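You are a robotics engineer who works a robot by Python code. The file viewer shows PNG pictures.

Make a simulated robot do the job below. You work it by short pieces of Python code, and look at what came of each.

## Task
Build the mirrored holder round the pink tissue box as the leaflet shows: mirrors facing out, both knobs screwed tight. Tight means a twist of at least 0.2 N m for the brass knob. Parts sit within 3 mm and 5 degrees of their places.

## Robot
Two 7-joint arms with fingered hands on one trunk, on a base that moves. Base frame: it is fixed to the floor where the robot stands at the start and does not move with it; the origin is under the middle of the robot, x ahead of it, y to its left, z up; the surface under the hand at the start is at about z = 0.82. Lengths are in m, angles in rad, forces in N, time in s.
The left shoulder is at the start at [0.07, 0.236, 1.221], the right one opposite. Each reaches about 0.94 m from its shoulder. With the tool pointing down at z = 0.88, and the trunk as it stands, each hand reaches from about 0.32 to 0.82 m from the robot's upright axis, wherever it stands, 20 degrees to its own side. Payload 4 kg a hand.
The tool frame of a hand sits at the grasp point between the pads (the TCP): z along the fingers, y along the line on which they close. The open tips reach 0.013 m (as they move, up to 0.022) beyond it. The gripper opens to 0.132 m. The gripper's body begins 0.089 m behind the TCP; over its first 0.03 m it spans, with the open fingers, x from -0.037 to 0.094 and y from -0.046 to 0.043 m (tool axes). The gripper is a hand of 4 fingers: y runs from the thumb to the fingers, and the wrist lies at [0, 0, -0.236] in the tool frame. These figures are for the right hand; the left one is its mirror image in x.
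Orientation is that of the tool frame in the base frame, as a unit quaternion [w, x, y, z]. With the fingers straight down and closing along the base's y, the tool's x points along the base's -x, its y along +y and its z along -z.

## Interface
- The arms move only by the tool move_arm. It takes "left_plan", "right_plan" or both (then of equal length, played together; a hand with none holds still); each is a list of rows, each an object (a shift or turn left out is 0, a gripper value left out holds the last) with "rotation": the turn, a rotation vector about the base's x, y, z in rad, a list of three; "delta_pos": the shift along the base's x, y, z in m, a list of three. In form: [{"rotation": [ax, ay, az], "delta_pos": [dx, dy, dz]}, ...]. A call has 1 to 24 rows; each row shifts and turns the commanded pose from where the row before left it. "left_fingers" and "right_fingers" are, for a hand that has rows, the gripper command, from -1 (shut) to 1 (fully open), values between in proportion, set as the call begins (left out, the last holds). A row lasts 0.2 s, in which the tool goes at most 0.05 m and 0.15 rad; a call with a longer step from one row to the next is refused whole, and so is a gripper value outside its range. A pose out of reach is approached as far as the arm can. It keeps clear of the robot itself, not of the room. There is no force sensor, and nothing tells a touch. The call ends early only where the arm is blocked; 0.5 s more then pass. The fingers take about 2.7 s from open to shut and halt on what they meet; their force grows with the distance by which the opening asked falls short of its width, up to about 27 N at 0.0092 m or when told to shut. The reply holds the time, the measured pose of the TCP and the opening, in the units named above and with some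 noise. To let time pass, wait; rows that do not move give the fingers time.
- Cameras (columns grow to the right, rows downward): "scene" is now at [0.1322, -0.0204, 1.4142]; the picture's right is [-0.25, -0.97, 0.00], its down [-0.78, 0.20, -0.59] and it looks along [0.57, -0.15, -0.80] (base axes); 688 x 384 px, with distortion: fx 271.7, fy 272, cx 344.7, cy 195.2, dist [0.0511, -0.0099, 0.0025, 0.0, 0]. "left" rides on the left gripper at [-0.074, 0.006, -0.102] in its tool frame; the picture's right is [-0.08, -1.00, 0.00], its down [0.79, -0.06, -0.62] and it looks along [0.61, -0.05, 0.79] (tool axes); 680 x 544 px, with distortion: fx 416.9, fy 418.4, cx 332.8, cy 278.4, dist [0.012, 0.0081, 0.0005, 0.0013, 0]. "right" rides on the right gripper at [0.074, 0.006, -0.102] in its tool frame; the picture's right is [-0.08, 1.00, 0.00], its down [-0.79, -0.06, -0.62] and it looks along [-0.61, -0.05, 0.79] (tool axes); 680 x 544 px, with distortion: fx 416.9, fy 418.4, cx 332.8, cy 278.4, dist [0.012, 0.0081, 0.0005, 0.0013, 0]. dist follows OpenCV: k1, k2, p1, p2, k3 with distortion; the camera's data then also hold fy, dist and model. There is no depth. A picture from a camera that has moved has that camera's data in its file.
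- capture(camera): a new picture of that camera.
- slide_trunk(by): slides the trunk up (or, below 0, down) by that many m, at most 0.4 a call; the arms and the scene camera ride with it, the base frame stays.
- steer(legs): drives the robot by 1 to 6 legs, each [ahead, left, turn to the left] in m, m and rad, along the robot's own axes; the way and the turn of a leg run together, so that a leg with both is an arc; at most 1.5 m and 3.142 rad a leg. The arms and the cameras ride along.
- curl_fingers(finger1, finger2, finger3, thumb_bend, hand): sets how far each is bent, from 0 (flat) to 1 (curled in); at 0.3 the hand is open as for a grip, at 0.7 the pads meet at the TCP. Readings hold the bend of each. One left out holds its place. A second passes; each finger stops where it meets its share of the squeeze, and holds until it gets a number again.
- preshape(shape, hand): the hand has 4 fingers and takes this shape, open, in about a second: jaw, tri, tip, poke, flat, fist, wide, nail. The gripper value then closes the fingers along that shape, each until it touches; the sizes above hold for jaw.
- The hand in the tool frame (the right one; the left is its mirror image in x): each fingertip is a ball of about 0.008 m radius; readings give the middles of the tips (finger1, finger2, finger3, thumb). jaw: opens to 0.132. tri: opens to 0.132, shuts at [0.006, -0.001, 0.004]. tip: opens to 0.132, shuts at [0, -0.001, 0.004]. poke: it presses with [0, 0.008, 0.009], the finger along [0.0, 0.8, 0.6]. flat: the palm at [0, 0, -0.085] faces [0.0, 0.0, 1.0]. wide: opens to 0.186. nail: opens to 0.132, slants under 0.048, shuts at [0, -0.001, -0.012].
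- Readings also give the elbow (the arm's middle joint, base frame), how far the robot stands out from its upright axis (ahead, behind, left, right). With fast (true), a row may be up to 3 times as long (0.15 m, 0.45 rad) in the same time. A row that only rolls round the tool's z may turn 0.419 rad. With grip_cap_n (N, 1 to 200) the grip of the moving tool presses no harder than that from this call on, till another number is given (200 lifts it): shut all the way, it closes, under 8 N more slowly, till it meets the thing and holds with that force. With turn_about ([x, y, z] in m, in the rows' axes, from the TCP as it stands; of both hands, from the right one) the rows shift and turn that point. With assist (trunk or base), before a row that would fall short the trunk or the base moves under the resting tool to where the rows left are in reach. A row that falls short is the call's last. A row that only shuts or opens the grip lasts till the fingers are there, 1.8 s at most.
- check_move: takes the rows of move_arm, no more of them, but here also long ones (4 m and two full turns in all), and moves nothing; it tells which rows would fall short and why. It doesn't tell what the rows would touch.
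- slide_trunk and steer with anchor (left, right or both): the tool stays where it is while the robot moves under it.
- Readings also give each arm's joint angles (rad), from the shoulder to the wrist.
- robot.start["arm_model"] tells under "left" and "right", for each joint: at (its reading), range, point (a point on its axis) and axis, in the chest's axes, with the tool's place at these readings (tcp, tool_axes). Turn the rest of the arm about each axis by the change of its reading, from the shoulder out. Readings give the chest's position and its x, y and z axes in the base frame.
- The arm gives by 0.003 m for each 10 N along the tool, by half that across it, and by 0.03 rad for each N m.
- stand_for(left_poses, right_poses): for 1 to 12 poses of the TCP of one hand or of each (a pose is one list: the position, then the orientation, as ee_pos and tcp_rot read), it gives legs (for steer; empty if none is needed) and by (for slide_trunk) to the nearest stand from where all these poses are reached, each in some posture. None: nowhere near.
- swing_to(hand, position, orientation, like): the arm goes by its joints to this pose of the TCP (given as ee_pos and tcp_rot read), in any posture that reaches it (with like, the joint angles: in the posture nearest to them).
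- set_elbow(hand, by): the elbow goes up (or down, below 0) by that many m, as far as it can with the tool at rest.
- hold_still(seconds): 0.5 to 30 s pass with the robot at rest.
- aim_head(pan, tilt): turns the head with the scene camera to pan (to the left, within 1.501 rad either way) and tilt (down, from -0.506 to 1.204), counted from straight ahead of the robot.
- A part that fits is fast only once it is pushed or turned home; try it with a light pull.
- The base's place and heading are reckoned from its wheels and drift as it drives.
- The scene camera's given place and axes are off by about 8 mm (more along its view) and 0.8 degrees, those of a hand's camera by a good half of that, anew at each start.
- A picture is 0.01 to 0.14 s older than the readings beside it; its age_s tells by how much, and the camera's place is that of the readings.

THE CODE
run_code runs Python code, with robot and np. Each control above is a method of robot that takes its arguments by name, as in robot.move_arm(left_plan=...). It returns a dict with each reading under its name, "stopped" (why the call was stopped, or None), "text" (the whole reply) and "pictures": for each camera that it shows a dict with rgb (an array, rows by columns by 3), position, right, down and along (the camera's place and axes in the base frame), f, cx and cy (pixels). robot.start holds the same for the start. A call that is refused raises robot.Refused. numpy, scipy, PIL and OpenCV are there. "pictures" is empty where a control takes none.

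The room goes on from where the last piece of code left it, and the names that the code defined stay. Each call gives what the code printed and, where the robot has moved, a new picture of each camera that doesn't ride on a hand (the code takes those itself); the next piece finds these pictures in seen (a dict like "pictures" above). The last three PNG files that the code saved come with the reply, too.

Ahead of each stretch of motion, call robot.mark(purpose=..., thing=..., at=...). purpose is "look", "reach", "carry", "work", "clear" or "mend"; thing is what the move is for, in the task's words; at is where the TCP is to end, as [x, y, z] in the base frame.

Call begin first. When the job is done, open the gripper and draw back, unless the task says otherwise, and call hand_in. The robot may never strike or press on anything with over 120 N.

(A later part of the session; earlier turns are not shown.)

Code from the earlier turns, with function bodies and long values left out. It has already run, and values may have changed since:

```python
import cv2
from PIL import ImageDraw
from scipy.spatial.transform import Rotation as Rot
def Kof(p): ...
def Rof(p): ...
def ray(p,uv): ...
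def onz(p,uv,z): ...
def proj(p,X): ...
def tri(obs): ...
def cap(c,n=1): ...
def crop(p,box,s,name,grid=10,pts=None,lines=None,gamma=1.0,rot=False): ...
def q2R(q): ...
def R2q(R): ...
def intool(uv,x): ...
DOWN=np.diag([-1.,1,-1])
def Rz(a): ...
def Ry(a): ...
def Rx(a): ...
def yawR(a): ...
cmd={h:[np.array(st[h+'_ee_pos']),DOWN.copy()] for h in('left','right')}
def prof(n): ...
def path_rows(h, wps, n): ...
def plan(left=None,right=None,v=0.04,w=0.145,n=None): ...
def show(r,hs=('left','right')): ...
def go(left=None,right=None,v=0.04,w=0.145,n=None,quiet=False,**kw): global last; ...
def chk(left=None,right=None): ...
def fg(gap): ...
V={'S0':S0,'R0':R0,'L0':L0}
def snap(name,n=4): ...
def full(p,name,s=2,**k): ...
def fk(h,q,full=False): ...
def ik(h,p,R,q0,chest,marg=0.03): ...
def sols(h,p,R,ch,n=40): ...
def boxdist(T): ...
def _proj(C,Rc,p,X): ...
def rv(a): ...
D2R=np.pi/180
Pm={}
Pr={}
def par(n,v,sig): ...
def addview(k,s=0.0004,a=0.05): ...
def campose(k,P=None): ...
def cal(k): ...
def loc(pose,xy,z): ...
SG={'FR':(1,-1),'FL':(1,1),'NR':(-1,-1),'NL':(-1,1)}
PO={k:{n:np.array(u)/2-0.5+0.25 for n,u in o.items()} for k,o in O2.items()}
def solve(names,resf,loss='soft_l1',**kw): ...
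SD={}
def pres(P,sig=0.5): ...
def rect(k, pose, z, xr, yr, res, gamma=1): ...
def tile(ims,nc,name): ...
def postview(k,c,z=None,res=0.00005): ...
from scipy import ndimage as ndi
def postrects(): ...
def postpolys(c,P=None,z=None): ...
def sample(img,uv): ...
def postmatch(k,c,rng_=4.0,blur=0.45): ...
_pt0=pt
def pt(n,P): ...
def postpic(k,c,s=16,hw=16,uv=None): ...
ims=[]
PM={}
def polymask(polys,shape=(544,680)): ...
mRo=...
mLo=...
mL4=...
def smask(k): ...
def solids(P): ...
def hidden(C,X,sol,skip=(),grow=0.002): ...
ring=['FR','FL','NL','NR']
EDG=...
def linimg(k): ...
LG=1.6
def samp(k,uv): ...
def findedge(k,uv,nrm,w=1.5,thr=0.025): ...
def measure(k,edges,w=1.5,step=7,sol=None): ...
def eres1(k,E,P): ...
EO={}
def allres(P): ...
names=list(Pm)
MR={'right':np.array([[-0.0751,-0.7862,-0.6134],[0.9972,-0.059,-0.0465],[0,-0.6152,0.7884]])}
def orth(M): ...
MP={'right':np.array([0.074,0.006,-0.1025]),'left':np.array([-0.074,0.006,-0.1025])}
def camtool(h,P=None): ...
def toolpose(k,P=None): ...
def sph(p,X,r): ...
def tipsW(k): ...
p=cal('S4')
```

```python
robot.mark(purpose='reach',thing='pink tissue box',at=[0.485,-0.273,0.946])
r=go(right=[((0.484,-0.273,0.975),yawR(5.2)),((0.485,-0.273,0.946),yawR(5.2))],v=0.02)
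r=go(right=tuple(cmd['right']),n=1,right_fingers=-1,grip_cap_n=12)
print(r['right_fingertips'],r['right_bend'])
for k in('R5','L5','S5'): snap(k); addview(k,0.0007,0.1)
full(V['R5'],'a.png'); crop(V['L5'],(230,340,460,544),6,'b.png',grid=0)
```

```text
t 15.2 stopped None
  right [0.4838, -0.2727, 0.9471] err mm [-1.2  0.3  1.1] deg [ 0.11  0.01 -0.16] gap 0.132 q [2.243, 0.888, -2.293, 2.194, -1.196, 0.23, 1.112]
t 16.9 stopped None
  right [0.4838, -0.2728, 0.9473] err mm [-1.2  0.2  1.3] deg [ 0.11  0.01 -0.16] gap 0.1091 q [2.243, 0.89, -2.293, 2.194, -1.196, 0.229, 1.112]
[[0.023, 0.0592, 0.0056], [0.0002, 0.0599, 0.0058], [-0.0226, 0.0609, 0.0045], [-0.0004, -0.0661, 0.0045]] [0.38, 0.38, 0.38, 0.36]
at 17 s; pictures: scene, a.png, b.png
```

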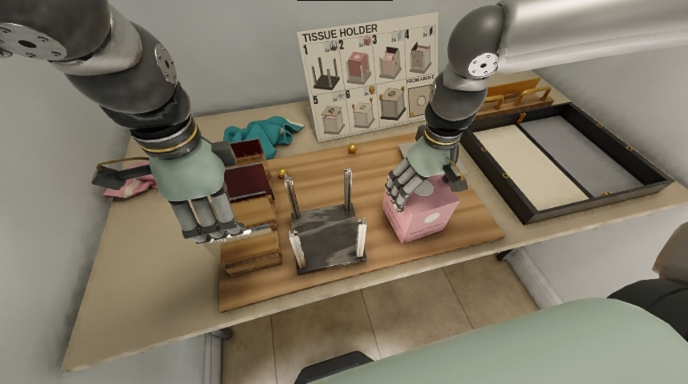

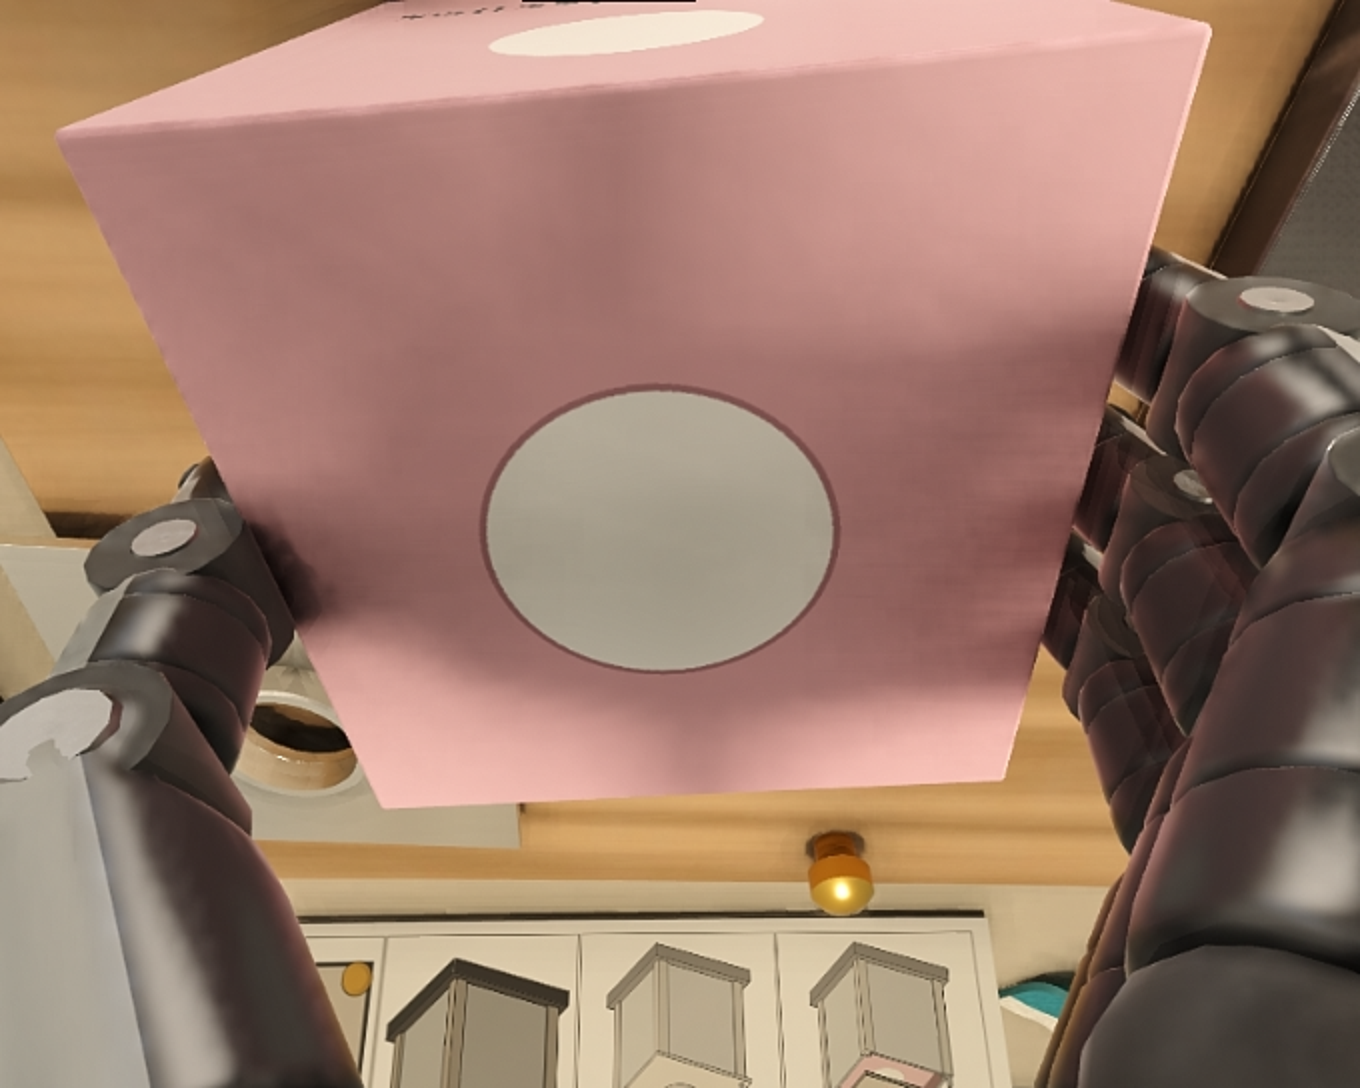

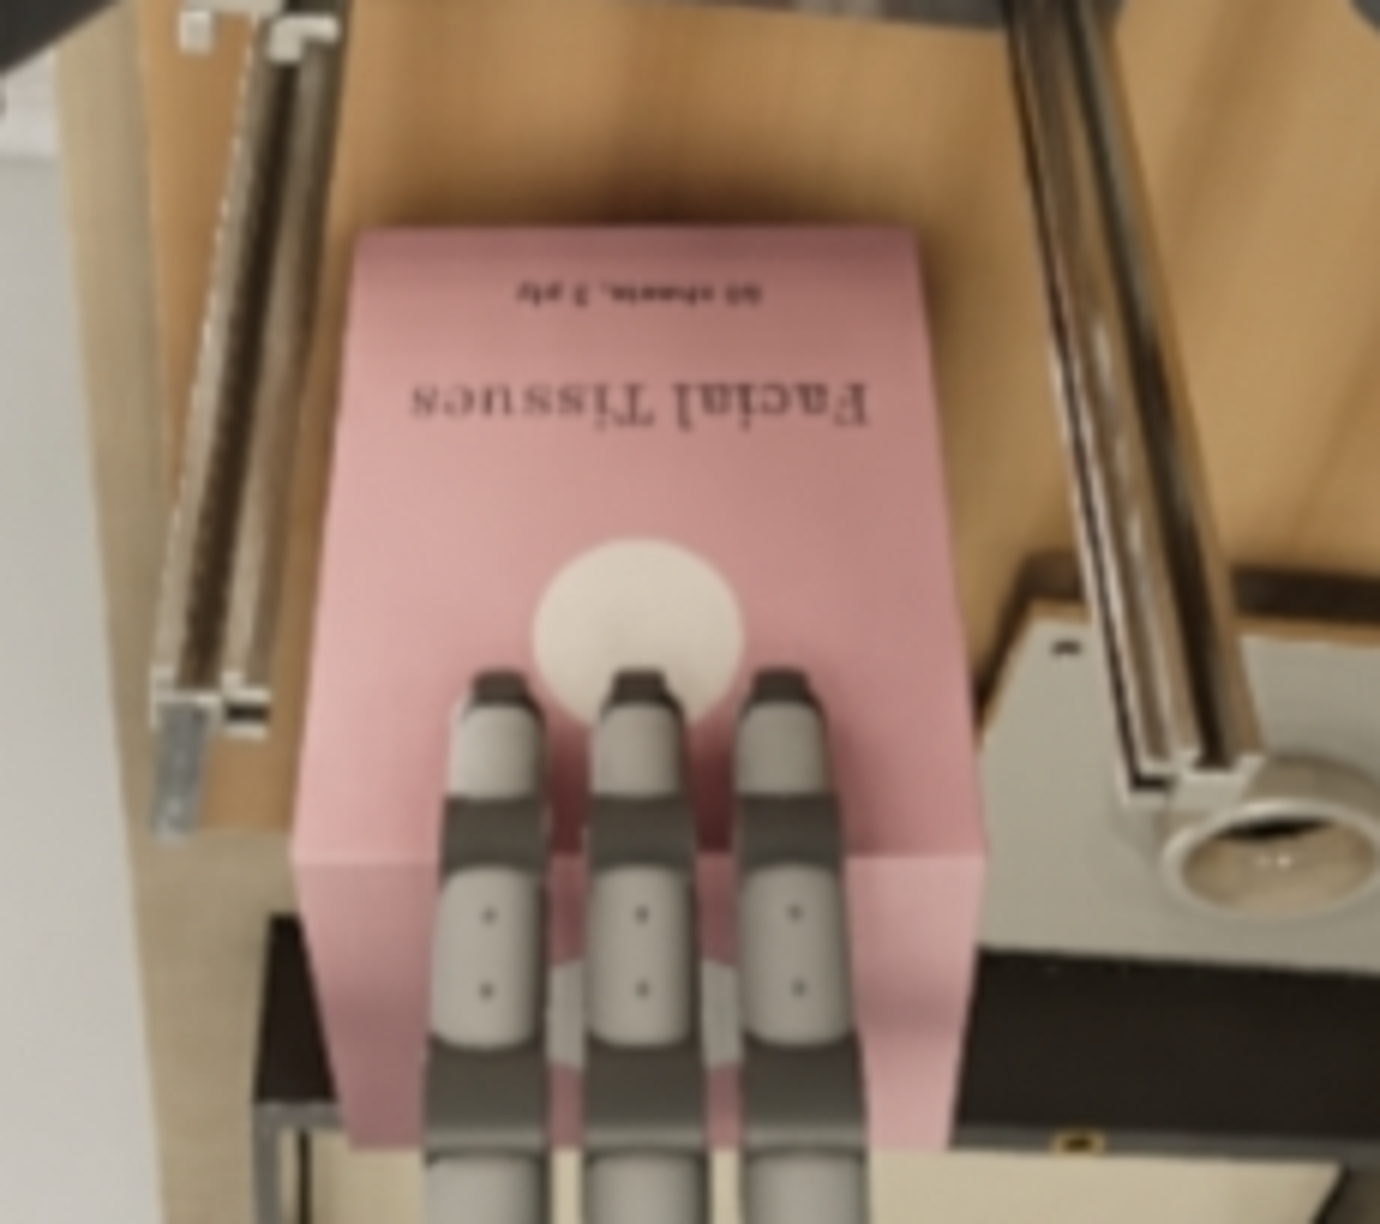

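```python
H=Pm['hold']; hy=np.degrees(H[2]); print(H,hy)
wp=[((0.485,-0.271,1.03),yawR(4.5)),((0.485,-0.255,1.10),yawR(3)),((0.485,-0.225,1.133),yawR(1.5)),((0.485,-0.17,1.138),yawR(-1)),((H[0],H[1]+0.001,1.133),yawR(hy))]
chk(right=wp)
robot.mark(purpose='carry',thing='pink tissue box',at=[H[0],H[1],0.965])
r=go(right=wp,v=0.035)
print(r['right_fingertips'],r['right_bend'])
for k in('R6','L6','S6'): snap(k); addview(k,0.0007,0.1)
full(V['R6'],'a.png'); full(V['L6'],'b.png'); crop(V['S6'],(250,100,420,300),7,'c.png',grid=0)
```

```text
[ 0.4854 -0.057  -0.068 ] -3.897435740798301
every row is in reach
right fingertips at the last pose, as now bent (base frame): [[0.467, 0.005, 1.128], [0.489, 0.004, 1.128], [0.512, 0.002, 1.128], [0.481, -0.122, 1.129]]
t 21.2 stopped None
  right [0.4861, -0.0569, 1.1341] err mm [ 0.7 -0.9  1.1] deg [-0.1   0.46  0.11] gap 0.0158 q [2.482, 0.328, -1.962, 1.939, -1.19, 0.775, 1.658]
[[0.0233, 0.0119, 0.0064], [-0.0001, 0.0122, 0.0061], [-0.0232, 0.0115, 0.0058], [0.0005, -0.0231, 0.0039]] [0.67, 0.67, 0.67, 0.62]
at 22 s; pictures: scene, a.png, b.png, c.png
```

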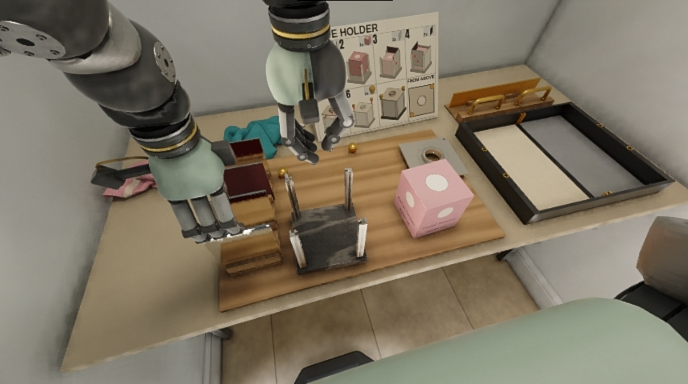

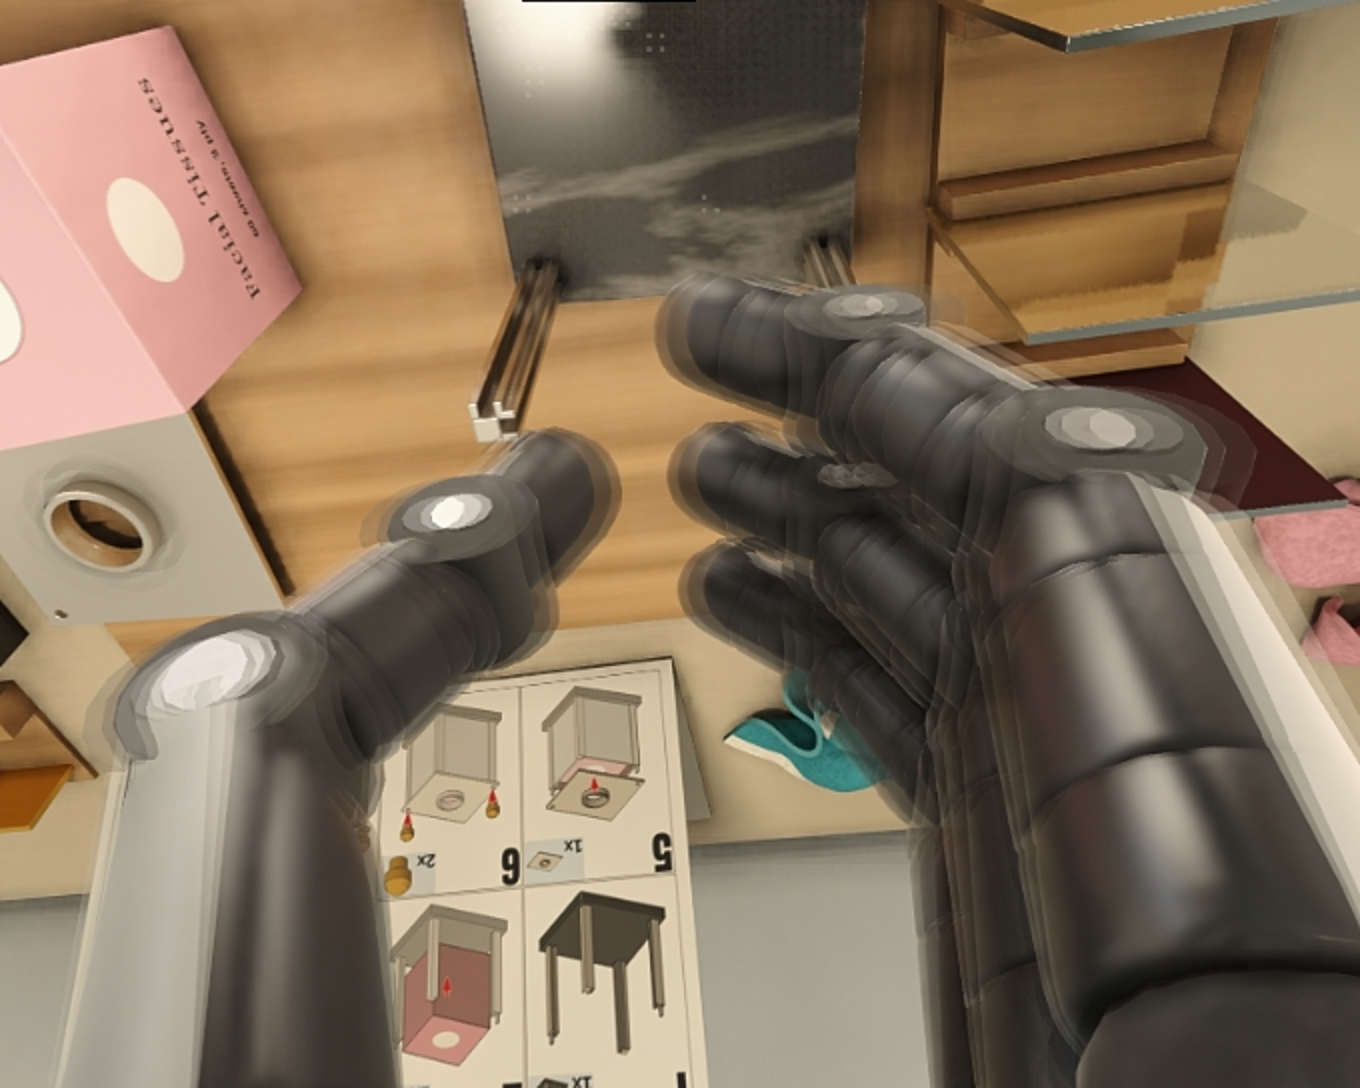

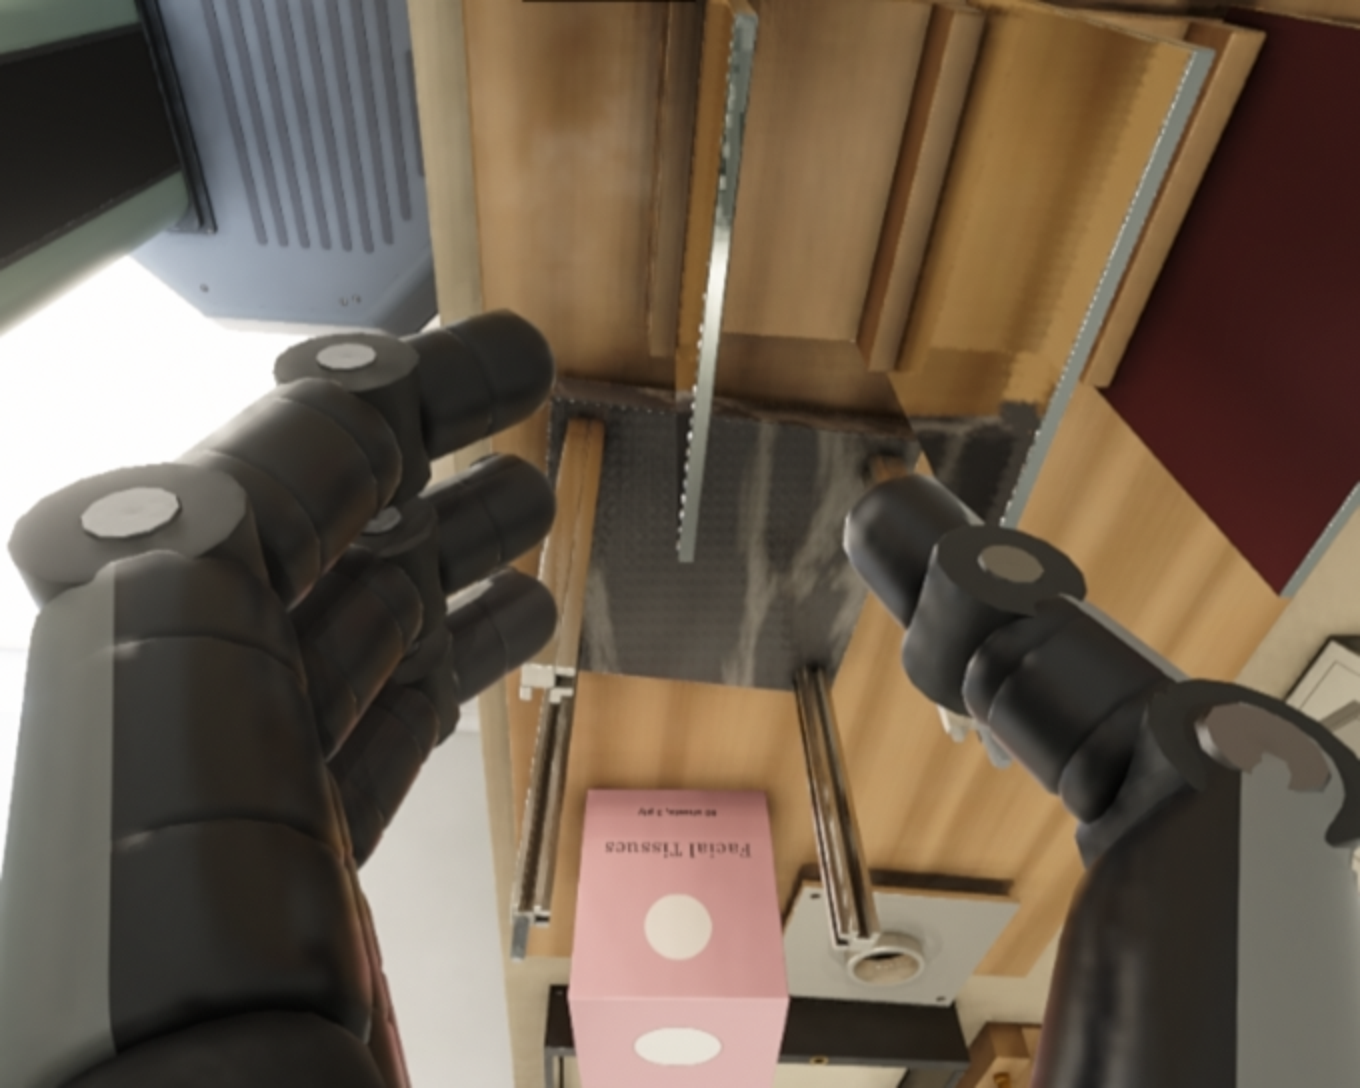

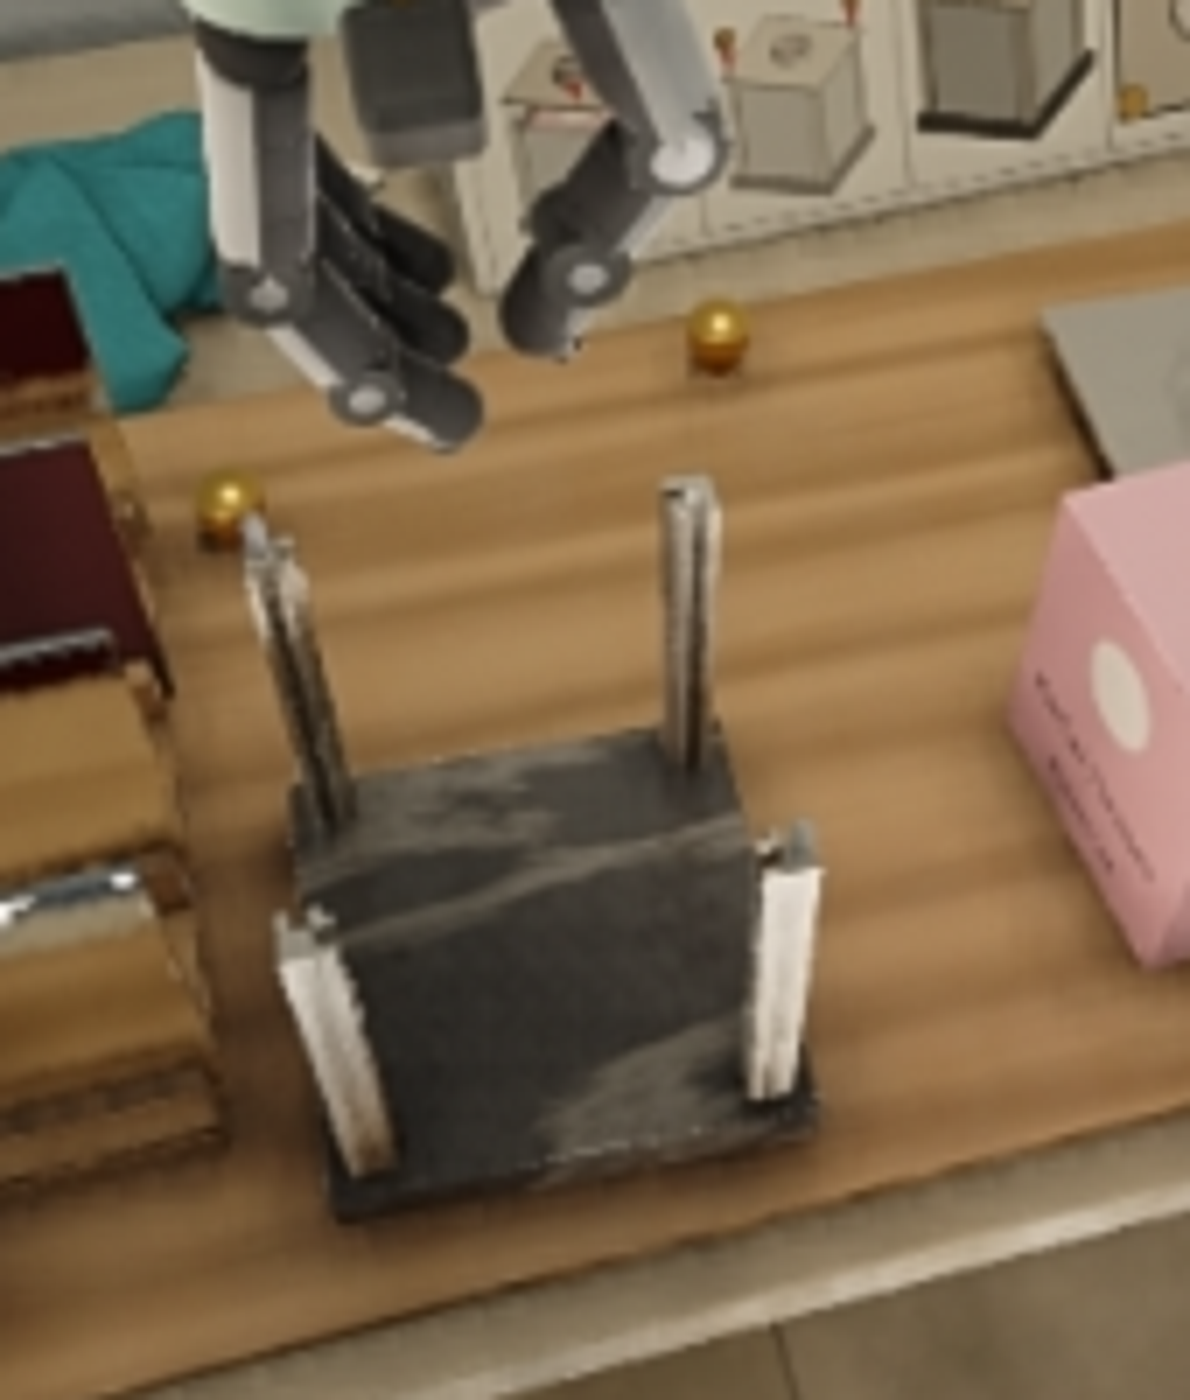

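```python
c,r_=camtool('right')
def rayT(k,uv):
    p=dict(V[k]); c,r_=camtool(p['cam']); p.update(position=c,right=r_[:,0],down=r_[:,1],along=r_[:,2]); return c,ray(p,uv)
def onTx(k,uv,x): c,d=rayT(k,uv); return c+d*(x-c[0])/d[0]
for k,n,uv,x in [('R5','th dist',(82,268.5),0.0105),('R5','th mid',(24,367),0.0115),('R5','f1 dist',(638.5,149.5),0.032),('R4','th dist',(64,270),0.0105),('R4','th mid',(48,357),0.0115),('R4','f1 dist',(663,148),0.032),('L4','th dist',(512,282.5),-0.0105),('L4','th mid',(638,376),-0.0115),('L4','f1 dist',(179.5,178),-0.032),('L4','f1 mid',(71,255),-0.033)]:
    print(k,n,onTx(k,uv,x))
def pnp(k,X,uv,frame='tool'):
    ok,rvec,t=cv2.solvePnP(np.array(X,float),np.array(uv,float),Kof(V[k]),np.array(V[k]['dist'],float),flags=cv2.SOLVEPNP_IPPE)
    rvec,t=cv2.solvePnPRefineLM(np.array(X,float),np.array(uv,float),Kof(V[k]),np.array(V[k]['dist'],float),rvec,t)
    c,R=camtool(V[k]['cam']) if frame=='tool' else campose(k)
    return c+R@t.ravel(),R@rv(rvec.ravel())
b=0.0553
t,R=pnp('R5',[(b,-b,0),(b,b,0),(-b,b,0),(-b,-b,0)],np.array([(385,809),(1004,778),(1213,24),(56,132)])/2-0.25)
print('box top in tool',t,np.degrees(Rot.from_matrix(DOWN@R).as_rotvec()))
snap('R6');snap('S6');snap('L6')
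for k in('R6','S6','L6'): addview(k,0.0007,0.1)
for k,uv in (('L6',(588,789)),('L6',(768,792)),('R6',(171,27)),('R6',(302,290))): print(k,onz(cal(k),np.array(uv)/2,Pm['zb'][0]))
crop(V['S6'],(380,130,490,250),11,'a.png'); full(V['R6'],'b.png')
```

```text
R5 th dist [ 0.0105 -0.0609 -0.0189]
R5 th mid [ 0.0115 -0.0556 -0.0513]
R5 f1 dist [ 0.032   0.065  -0.0203]
R4 th dist [ 0.0105 -0.0654 -0.0191]
R4 th mid [ 0.0115 -0.0522 -0.0491]
R4 f1 dist [ 0.032   0.0695 -0.0205]
L4 th dist [-0.0105 -0.0414 -0.0163]
L4 th mid [-0.0115 -0.0565 -0.0465]
L4 f1 dist [-0.032   0.0425 -0.0123]
L4 f1 mid [-0.033   0.0505 -0.0452]
box top in tool [-0.0006  0.0008 -0.0117] [-0.297  -0.3201  0.2376]
L6 [ 0.4315 -0.257   0.8354]
L6 [ 0.5434 -0.2515  0.8354]
R6 [ 0.4316 -0.2502  0.8354]
R6 [ 0.5407 -0.2423  0.8354]
at 22 s; pictures: a.png, b.png
```

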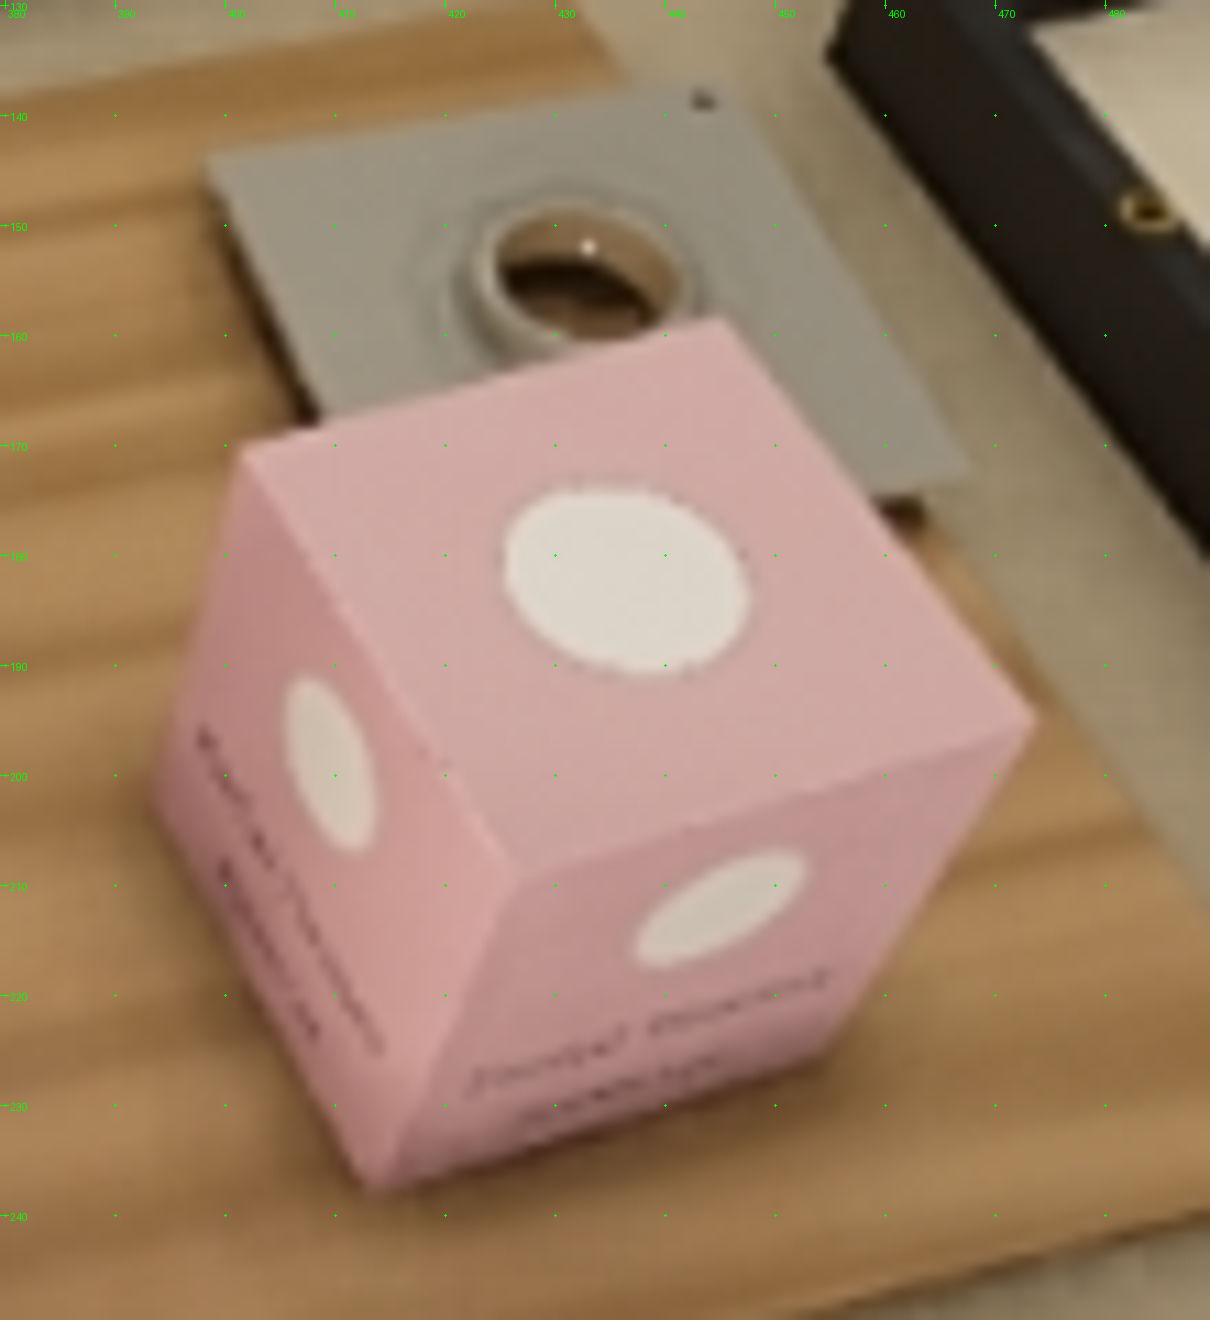

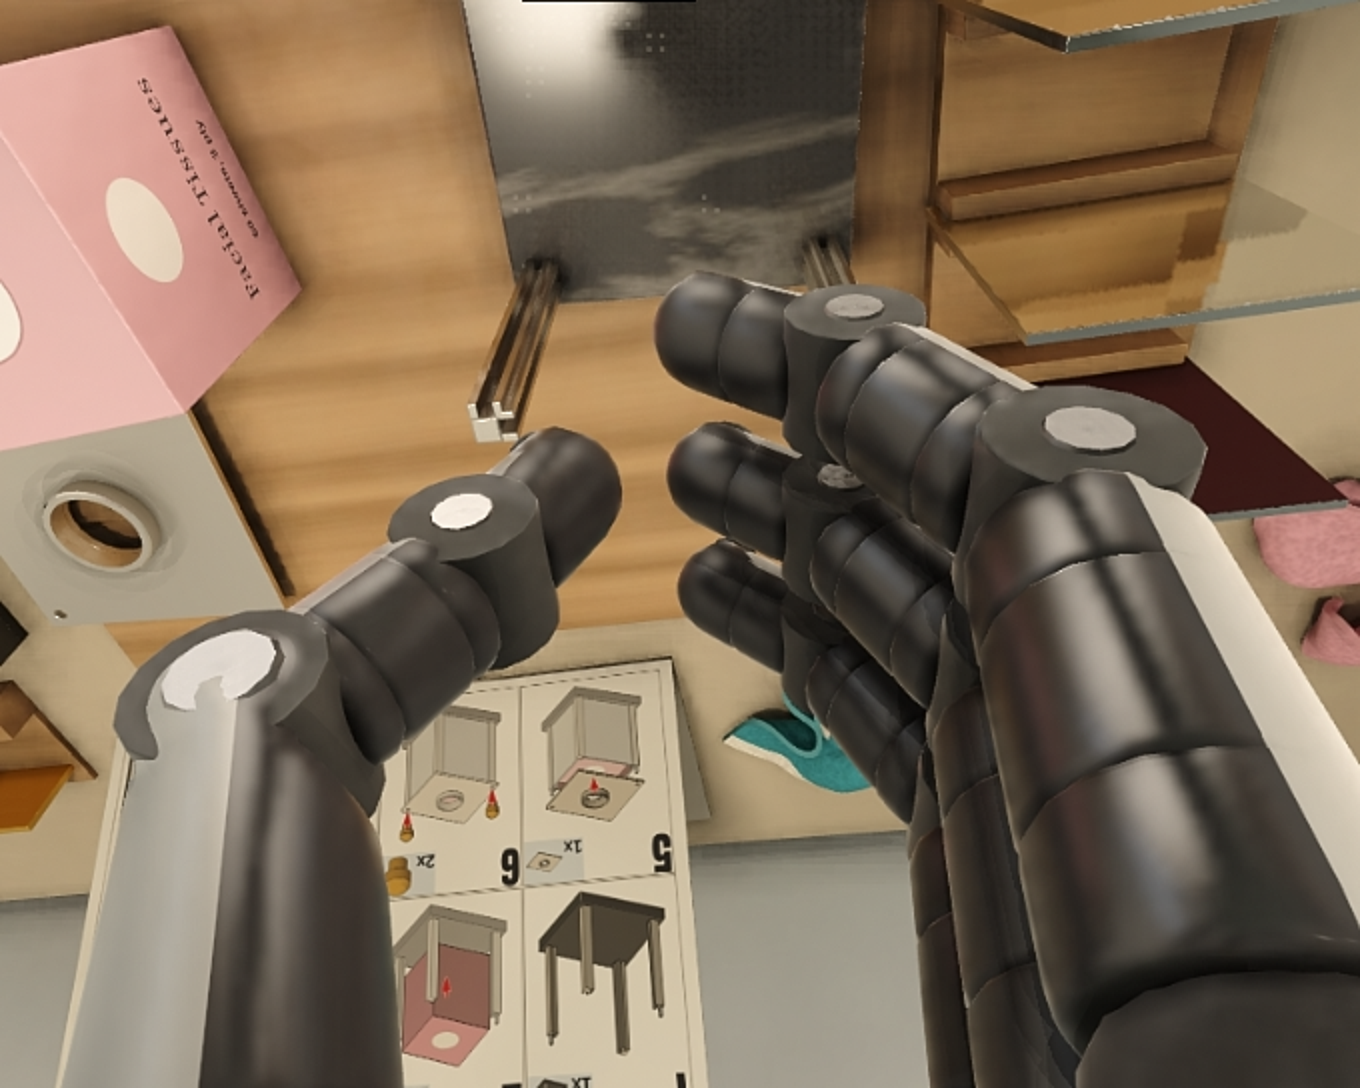

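```python
AL={}   # per view: aliases of parameters, and parts to leave out
def PV(k,P): 
    a=AL.get(k)
    if not a: return P
    Q=dict(P)
    for n,m in a.items(): Q[n]=P[m]
    return Q
par('box2',[0.490,-0.303,4*D2R],1)
for k in('R6','S6','L6'): AL[k]={'box':'box2'}
mR6=polymask([[(20,1088),(120,760),(110,690),(240,605),(385,530),(400,490),(550,420),(628,490),(560,640),(385,760),(395,1088)],[(1360,900),(1200,500),(1205,440),(1080,382),(930,320),(920,285),(690,265),(648,330),(660,470),(675,600),(910,830),(915,1088),(1360,1088)]])
V['R6']['mask']=mR6; V['L6']['mask']=mL4|np.roll(mL4,-7,1); V['S6']['mask']=smask('S6')
PO['R6']={n:np.array(u)/2-0.25 for n,u in {'boxb.NL':(170,26),'boxb.FL':(301,289),'boxt.FL':(185,413),'M2.NR':(1065,39),'M2.FR':(1067,52),'M3.NR':(1025,334),'M3.FR':(1027,343),'base.FR':(522,305)}.items() if n!='base.FR'}
PO['L6']={n:np.array(u)/2-0.25 for n,u in {'boxb.NL':(588,789),'boxb.FL':(768,792),'boxt.NL':(568,996),'boxt.FL':(789,997),'M1.NR':(677,561),'M1.FR':(693,562),'lid.FL':(1021,902),'hole.NL':(815,896),'hole.FR':(941,999),'stud.NR':(518,956)}.items()}
PO['S6']={n:np.array(u) for n,u in {'boxt.FL':(401.2,170.3),'boxt.FR':(445.2,158.2),'boxt.NR':(473.8,194.8),'boxt.NL':(426.5,209.3),'boxb.NL':(413.3,238.2),'boxb.NR':(454.5,225.5),'hole.FR':(443.5,138.7),'lid.FL':(398,144),'lid.NR':(468,172.2)}.items()}
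def allres(P):
    out=[]
    for k,o in PO.items():
        if not o or (ACT and k not in ACT): continue
        Q=PV(k,P); C,R=campose(k,P); sg=np.array([0.3 if n.startswith('pc') else 0.9 for n in o])[:,None]
        out.append(((_proj(C,R,V[k],[pt(n,Q) for n in o])-np.array(list(o.values())))/sg).ravel())
    for k,E in EO.items():
        if E and (not ACT or k in ACT): out.append(eres1(k,E,PV(k,P))/np.concatenate([np.full(len(e[2]),0.3*np.sqrt(max(len(e[2])/2.5,1))) for e in E]))
    return np.concatenate(out)
ACT=None
def withP(k,f,*a,**kw):
    global Pm
    old=Pm; Pm=PV(k,old)
    try: return f(k,*a,**kw)
    finally: Pm=old
def report(ks):
    for k in ks:
        Q=PV(k,Pm); C,R=campose(k); E=EO.get(k,[]); o=PO.get(k,{})
        print(k,'v',np.round(Pm['v_'+k]*1000,1),'edges',len(E),('rms %.2f'%np.sqrt((eres1(k,E,Q)**2).mean())) if E else '',[(e[0],e[1],float(round(eres1(k,[e],Q).mean(),1))) for e in E if abs(eres1(k,[e],Q).mean())>0.5],{n:np.round(_proj(C,R,V[k],pt(n,Q))[0]-u,1).tolist() for n,u in o.items() if np.abs(_proj(C,R,V[k],pt(n,Q))[0]-u).max()>(0.4 if n.startswith('pc') else 1.2)})
ACT=['R6','L6','S6']; solve(['box2','v_R6','v_L6','v_S6'],allres); report(ACT)
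for k,c in [('R6','FR'),('L6','NL'),('L6','NR'),('L6','FR')]:
    uv,d,sc=postmatch(k,c); print(k,c,d,round(sc,2)); PO[k]['pc.'+c]=uv
ACT=None; names=[n for n in Pm if not(n.startswith('v_') and n.endswith('5'))]
solve(names,allres,max_nfev=8)
for k in('R6','L6','S6'): EO[k]=withP(k,measure,EDG,1.5)
solve(names,allres,max_nfev=8)
for n in names:
    if not n.startswith('v_'): print(n,np.round(Pm[n]*1000,1),'+-',np.round(SD[n]*1000,1))
report(list(EO))
for h in MR: print(h,camtool(h)[0])
for k in('L4','L5','L6'): print(k,V[k]['position'],V[k]['along'],V[k]['rd']['left_ee_pos'],V[k]['rd']['chest position'],V[k]['rd']['robot x, y, heading'])
```

```text
R6 v [ 2.1 -3.3  0.1 -3.6 -3.  -6.8] edges 0  [] {'boxb.NL': [0.3, -2.1], 'M2.NR': [-15.1, 138.9], 'M2.FR': [-16.9, 138.0], 'M3.NR': [-9.5, 97.7], 'M3.FR': [-11.0, 97.2]}
L6 v [-0.5  0.9 -0.3  0.7  0.5  1. ] edges 0  [] {'boxt.FL': [0.8, 1.7]}
S6 v [ 0.1 -0.1  0.1 -0.2 -0.3 -0.2] edges 0  [] {}
R6 FR (np.float64(2.2), np.float64(-1.9)) 0.9
L6 NL (np.float64(0.2), np.float64(-0.1)) 0.92
L6 NR (np.float64(0.2), np.float64(0.2)) 0.65
L6 FR (np.float64(-0.4), np.float64(-0.0)) 0.71
m_scene [ 0.1 -2.6 -1.7 -2.7  4.8  4. ] +- [1.5 1.6 2.1 1.3 2.  2.3]
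m_left [-4.5 -1.6 -1.2 -1.5  0.4 -1.4] +- [0.8 1.4 1.7 1.  1.8 2.2]
m_right [-1.2  6.3  5.7 -4.2 -0.9 -6.5] +- [1.2 1.5 1.7 0.9 1.8 2.2]
old [-0.5 -0.1  2.1] +- [0.5 0.6 0.9]
zb [833.4] +- [2.3]
box [ 488.  -275.7   95.3] +- [1.2 1.3 2.7]
boxd [111.1 111.2 124.7] +- [0.3 0.3 0.4]
hold [487.  -58.4 -61.7] +- [0.8 0.9 2.8]
holdd [ 77.1  18.5  69.4 158.7] +- [0.2 0.2 0.2 0.5]
lid [ 649.9 -402.   -47.2  851.6] +- [1.5 1.7 2.9 2.3]
lidd [74.6 65.1] +- [0.2 0.6]
M1 [463.6 107.6   1.   -0. ] +- [ 0.7  0.8  2.9 20. ]
M2 [540.9 107.9   4.5   0. ] +- [ 0.7  0.7  2.9 20. ]
M3 [622.6 108.1   5.4  -0. ] +- [ 0.7  0.8  3.  20. ]
M4 [700.9 107.7 -25.4  -0. ] +- [ 2.6  1.7 39.6 20. ]
Md [ 59.2   1.8 984.9] +- [0.2 0.  2.1]
board [ 387.1  186.3  782.7 -468.3] +- [1.1 1.  2.  2. ]
stud [64.6 13.9] +- [0.5 0.4]
box2 [ 493.1 -307.7   76.6] +- [1.3 1.4 3.7]
S0 v [-0.1 -0.1  0.2 -0.1 -0.3 -0.3] edges 17 rms 0.26 [('lid.NL', 'lid.NR', -0.6)] {'board.NL': [-1.0, -1.7]}
R0 v [ 0.5 -0.6  1.1 -1.4 -1.4 -0.4] edges 10 rms 0.25 [] {}
L0 v [-0.2 -0.   0.4 -0.8 -0.6 -0.2] edges 10 rms 0.39 [] {}
L1 v [-0.2 -0.1 -0.4 -1.4  2.3  0.3] edges 16 rms 0.27 [] {'M1.FR': [0.8, 1.9], 'base.FL': [-0.4, -1.5], 'boxt.NL': [-1.2, 0.7], 'pc.NL': [0.6, -0.3]}
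R1 v [-0.1  1.2 -0.1  1.4  1.3  1.8] edges 11 rms 0.28 [] {'boxt.NR': [-1.3, -0.5]}
S1 v [ 0.  -0.1  0.1 -0.2 -0.4 -0.3] edges 14 rms 0.23 [] {}
L2 v [ 0.6  1.2 -1.2 -2.7  0.6 -0.1] edges 17 rms 0.38 [] {'M1.NL': [-1.4, 0.4], 'M3.NL': [-1.0, 1.8], 'base.FL': [-0.5, -1.7], 'boxt.NL': [-1.3, 0.7], 'pc.FL': [1.2, -0.3], 'pc.NL': [1.0, -0.2]}
R2 v [-0.7  0.2 -0.6  0.6  0.   1.3] edges 9 rms 0.33 [] {}
S2 v [ 0.1 -0.  -0.7 -0.1 -0.2  0.7] edges 15 rms 0.21 [] {}
R3 v [-1.2 -0.6  0.3  0.7  0.9  1.3] edges 10 rms 0.27 [] {}
S3 v [-0.1  0.1 -0.1  0.1  0.3  0.3] edges 16 rms 0.24 [('lid.NL', 'lid.NR', -0.7)] {}
L4 v [ 0.2 -0.8 -0.4  1.1  0.2 -0.9] edges 20 rms 0.42 [] {'M2.NL': [0.1, 2.3]}
R4 v [ 0.   0.5 -0.5  1.1 -0.3  2.2] edges 13 rms 0.39 [] {'boxt.NR': [-1.6, -0.5]}
S4 v [-0.   0.1 -0.1  0.2  0.3 -0.1] edges 11 rms 0.14 [] {}
R6 v [ 1.2 -0.8 -0.6 -2.7 -0.3 -5.1] edges 13 rms 0.61 [('lid.FR', 'lid.FL', 0.6), ('M1.FR', 'M1.FL', 0.9), ('M2.FR', 'M2.FL', -0.9), ('boxb.NL', 'boxb.NR', 0.8), ('M1.NR', 'M1.FR', 1.1)] {'boxb.NL': [-0.8, -1.9], 'M2.NR': [-13.6, 140.5], 'M2.FR': [-15.3, 139.6], 'M3.NR': [-7.7, 99.6], 'M3.FR': [-9.2, 99.0], 'pc.FR': [0.0, -1.2]}
L6 v [-0.3  0.9  0.6  1.7  0.6  0.9] edges 18 rms 0.47 [('lid.NL', 'lid.NR', -0.6), ('M1.NR', 'M1.FR', -0.6)] {}
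S6 v [ 0.5  0.1 -0.1  0.   0.6  0.9] edges 17 rms 0.30 [] {}
right [ 0.0656  0.0042 -0.1018]
left [-0.0757  0.0106 -0.1024]
L4 [0.4528 0.1792 1.1542] [ 0.0468 -0.6169 -0.7856] [0.4576, 0.1044, 1.0512] [0.0549, -0.0002, 1.2207] [0.0533, 0.0001, -0.004]
L5 [0.4525 0.1785 1.1548] [ 0.0447 -0.6151 -0.7872] [0.4581, 0.1048, 1.0516] [0.0553, -0.0011, 1.2207] [0.0533, 0.0001, -0.004]
L6 [0.454  0.1788 1.1536] [ 0.0455 -0.616  -0.7865] [0.4583, 0.1072, 1.0526] [0.0539, 0.0011, 1.2199] [0.0533, 0.0001, -0.004]
at 22 s; pictures: none, as the robot has not moved
```

```python
o=PO['R6']; o['M1.NR'],o['M1.FR']=o.pop('M2.NR'),o.pop('M2.FR'); o['M2.NR'],o['M2.FR']=o.pop('M3.NR'),o.pop('M3.FR')
def addview(k,s=0.0007,a=0.08):
    p=V[k]; p['Rn']=Rof(p); m=np.zeros(6)
    if p['cam']!='scene':
        h=p['cam']; Rt=q2R(p['rd'][h+'_tcp_rot']); t=np.array(p['rd'][h+'_ee_pos'])
        m[:3]=0.5*(t+Rt@MP[h]-p['position']); m[3:]=0.4*Rot.from_matrix(Rt@MR[h]@p['Rn'].T).as_rotvec()
    par('v_'+k,m,[s]*3+[a*D2R]*3)
for k in V:
    old=Pm['v_'+k].copy(); addview(k,*((0.0015,0.15) if k[1:]=='2' else ())); Pm['v_'+k]=old
EO['R6']=[]
solve(names,allres,max_nfev=8)
for k in EO: EO[k]=withP(k,measure,EDG,1.4)
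PO['R6']['pc.FR']=postmatch('R6','FR')[0]
solve(names,allres,max_nfev=10)
for n in names:
    if not n.startswith('v_'): print(n,np.round(Pm[n]*1000,1),'+-',np.round(SD[n]*1000,1))
report(list(EO))
for h in MR: print(h,camtool(h)[0])
for k in V:
    if k[0]!='S' and 'cmd' in V[k] and k[1:]!='5':
        t,R=toolpose(k); c=V[k]['cmd'][V[k]['cam']]; rd=V[k]['rd']; h=V[k]['cam']
        print(k,'true-cmd',np.round((t-c[0])*1000,1),np.round(np.degrees(Rot.from_matrix(R@c[1].T).as_rotvec()),2),'true-read',np.round((t-rd[h+'_ee_pos'])*1000,1))
```

```text
m_scene [-2.  -0.5 -2.8 -1.8  7.8  9.1] +- [1.5 1.6 2.1 1.3 2.  2.3]
m_left [-3.8 -2.2 -0.9 -2.7 -4.   4.4] +- [0.8 1.4 1.7 0.9 1.8 2.2]
m_right [-0.   3.8  3.2 -5.4 -3.3 -2.5] +- [1.2 1.5 1.7 0.8 1.8 2.2]
old [-0.1  0.4  1.4] +- [0.5 0.6 0.8]
zb [834.2] +- [2.3]
box [ 484.8 -274.5   89.6] +- [1.2 1.3 2.7]
boxd [111.  111.1 124.5] +- [0.3 0.3 0.4]
hold [485.3 -57.5 -69. ] +- [0.9 0.9 2.7]
holdd [ 77.   18.5  69.3 158.2] +- [0.2 0.2 0.2 0.5]
lid [ 645.7 -401.4  -53.5  852.6] +- [1.5 1.7 2.9 2.3]
lidd [74.5 65.1] +- [0.2 0.6]
M1 [463.1 107.8  -5.2   0. ] +- [ 0.8  0.8  2.9 20. ]
M2 [540.4 107.6  -3.5  -0. ] +- [ 0.7  0.7  2.9 20. ]
M3 [622.3 107.1  -1.4   0. ] +- [ 0.7  0.8  2.9 20. ]
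M4 [701.8 107.3 -32.4  -0. ] +- [ 2.6  1.7 39.7 20. ]
Md [ 59.3   1.8 984.2] +- [0.2 0.  2.1]
board [ 387.8  187.4  778.3 -468.6] +- [1.1 1.  2.  2. ]
stud [64.4 14. ] +- [0.4 0.4]
box2 [ 489.2 -306.8   70.4] +- [1.3 1.4 3.5]
S0 v [-0.1 -0.1  0.1 -0.1 -0.3 -0. ] edges 17 rms 0.27 [('lid.NL', 'lid.NR', -0.7)] {'board.NL': [-0.9, -2.0]}
R0 v [ 0.4 -0.8  0.8 -1.4 -1.3 -1.1] edges 10 rms 0.26 [] {}
L0 v [-0.1 -0.   0.4 -0.9  0.  -0.2] edges 10 rms 0.34 [] {}
L1 v [-0.9  0.1 -0.2 -1.   1.8  0.3] edges 16 rms 0.27 [] {'M1.FR': [1.0, 1.8], 'base.FL': [-0.5, -1.6], 'pc.NL': [0.4, -0.2]}
R1 v [-0.   1.5 -0.3  0.8  1.9  1.3] edges 11 rms 0.26 [] {'boxt.NR': [-1.3, -0.5]}
S1 v [-0.1  0.   0.3 -0.1 -0.4 -0.3] edges 14 rms 0.24 [] {}
L2 v [ 0.7  1.  -1.1 -2.5  0.2 -1.1] edges 17 rms 0.35 [] {'M1.NL': [-1.5, 0.5], 'M3.NL': [-1.1, 1.9], 'base.FL': [-0.8, -1.7], 'boxt.NL': [-1.3, 0.8], 'pc.FL': [0.7, -0.1], 'pc.NL': [0.7, -0.1]}
R2 v [-0.5  0.3 -0.7  0.4  0.5 -0.1] edges 9 rms 0.33 [] {}
S2 v [ 0.2  0.1 -0.6 -0.1 -0.3  0.4] edges 15 rms 0.22 [] {}
R3 v [-1.1 -0.4 -0.2  0.9  0.4  0. ] edges 11 rms 0.28 [('boxt.FL', 'boxb.FL', -0.7)] {}
S3 v [-0.1  0.1 -0.1 -0.1  0.1  0.3] edges 16 rms 0.25 [('lid.NL', 'lid.NR', -0.7)] {}
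L4 v [-0.5 -0.3 -0.5  0.8  0.2 -0.3] edges 20 rms 0.43 [] {'M2.NL': [0.4, 2.4]}
R4 v [ 0.3  1.  -0.6  0.6  0.2  1. ] edges 13 rms 0.38 [] {'boxt.NR': [-1.6, -0.4]}
S4 v [ 0.1  0.1 -0.1  0.2  0.3 -0.4] edges 11 rms 0.15 [] {}
R6 v [-0.2 -1.5  1.2 -1.4 -0.4 -0.7] edges 17 rms 0.36 [] {'pc.FR': [0.4, 0.0], 'M1.FR': [-1.6, 1.0], 'M2.NR': [0.8, -3.4], 'M2.FR': [-1.0, -2.4]}
L6 v [-0.9  1.4  0.5  1.4  0.7  0.7] edges 18 rms 0.49 [('boxt.FL', 'boxt.NL', -0.6), ('lid.NL', 'lid.NR', -0.8)] {'boxb.FL': [-1.4, -0.9]}
S6 v [ 0.3 -0.1  0.   0.2  0.5  0.1] edges 17 rms 0.28 [] {}
right [ 0.069   0.0056 -0.1023]
left [-0.0759  0.01   -0.1019]
L1 true-cmd [-1.2  0.8  1.2] [-0.08  0.27  0.06] true-read [-0.3  1.4 -0.1]
R1 true-cmd [-0.   2.3 -0.3] [-0.11 -0.   -0.12] true-read [-0.2  0.6  0.2]
L2 true-cmd [1.  0.7 0.5] [-0.05  0.31  0.07] true-read [ 1.3  1.  -0.9]
R2 true-cmd [ 2.1  2.  -1.3] [-0.09  0.1  -0.17] true-read [1.  0.3 0.5]
R3 true-cmd [0.3 0.1 0.4] [ 0.15  0.03 -0.04] true-read [0.  0.5 1.4]
L4 true-cmd [-0.8 -0.6  1.5] [-0.24  0.15  0.1 ] true-read [0.6 0.  0.3]
R4 true-cmd [-0.1  0.1 -0.3] [ 0.13  0.07 -0.05] true-read [ 0.  -0.4  0.2]
R6 true-cmd [ 0.9 -0.6 -0.1] [-0.21  0.29  0.05] true-read [ 0.1  0.2 -1.2]
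L6 true-cmd [-0.1  1.   1.7] [-0.13  0.17  0.03] true-read [ 0.6 -1.2 -0.9]
at 22 s; pictures: none, as the robot has not moved
```

```python
B=Pm['box2']; by=np.degrees(B[2]); g=loc(B,(0,-0.0035),0.945)
robot.mark(purpose='mend',thing='pink tissue box',at=g.tolist())
r=go(right=[((0.487,-0.17,1.10),yawR(0)),((g[0],g[1]+0.02,1.03),yawR(by)),((g[0],g[1],0.985),yawR(by))],right_fingers=1,grip_cap_n=20,n=13,v=0.045)
snap('R7'); addview('R7'); V['R7']['mask']=mRo; AL['R7']={'box':'box2'}
full(V['R7'],'a.png',lines=[proj(cal('R7'),np.array([pt('boxt.'+c,PV('R7',Pm)) for c in ring+ring[:1]]))])
```

```text
t 25.3 stopped None
  right [0.4893, -0.3102, 0.9858] err mm [-0.1  0.1  0.8] deg [-0.12  0.11 -0.36] gap 0.1311 q [2.405, 0.942, -2.372, 2.154, -1.255, 0.333, 1.009]
at 25 s; pictures: scene, a.png
```

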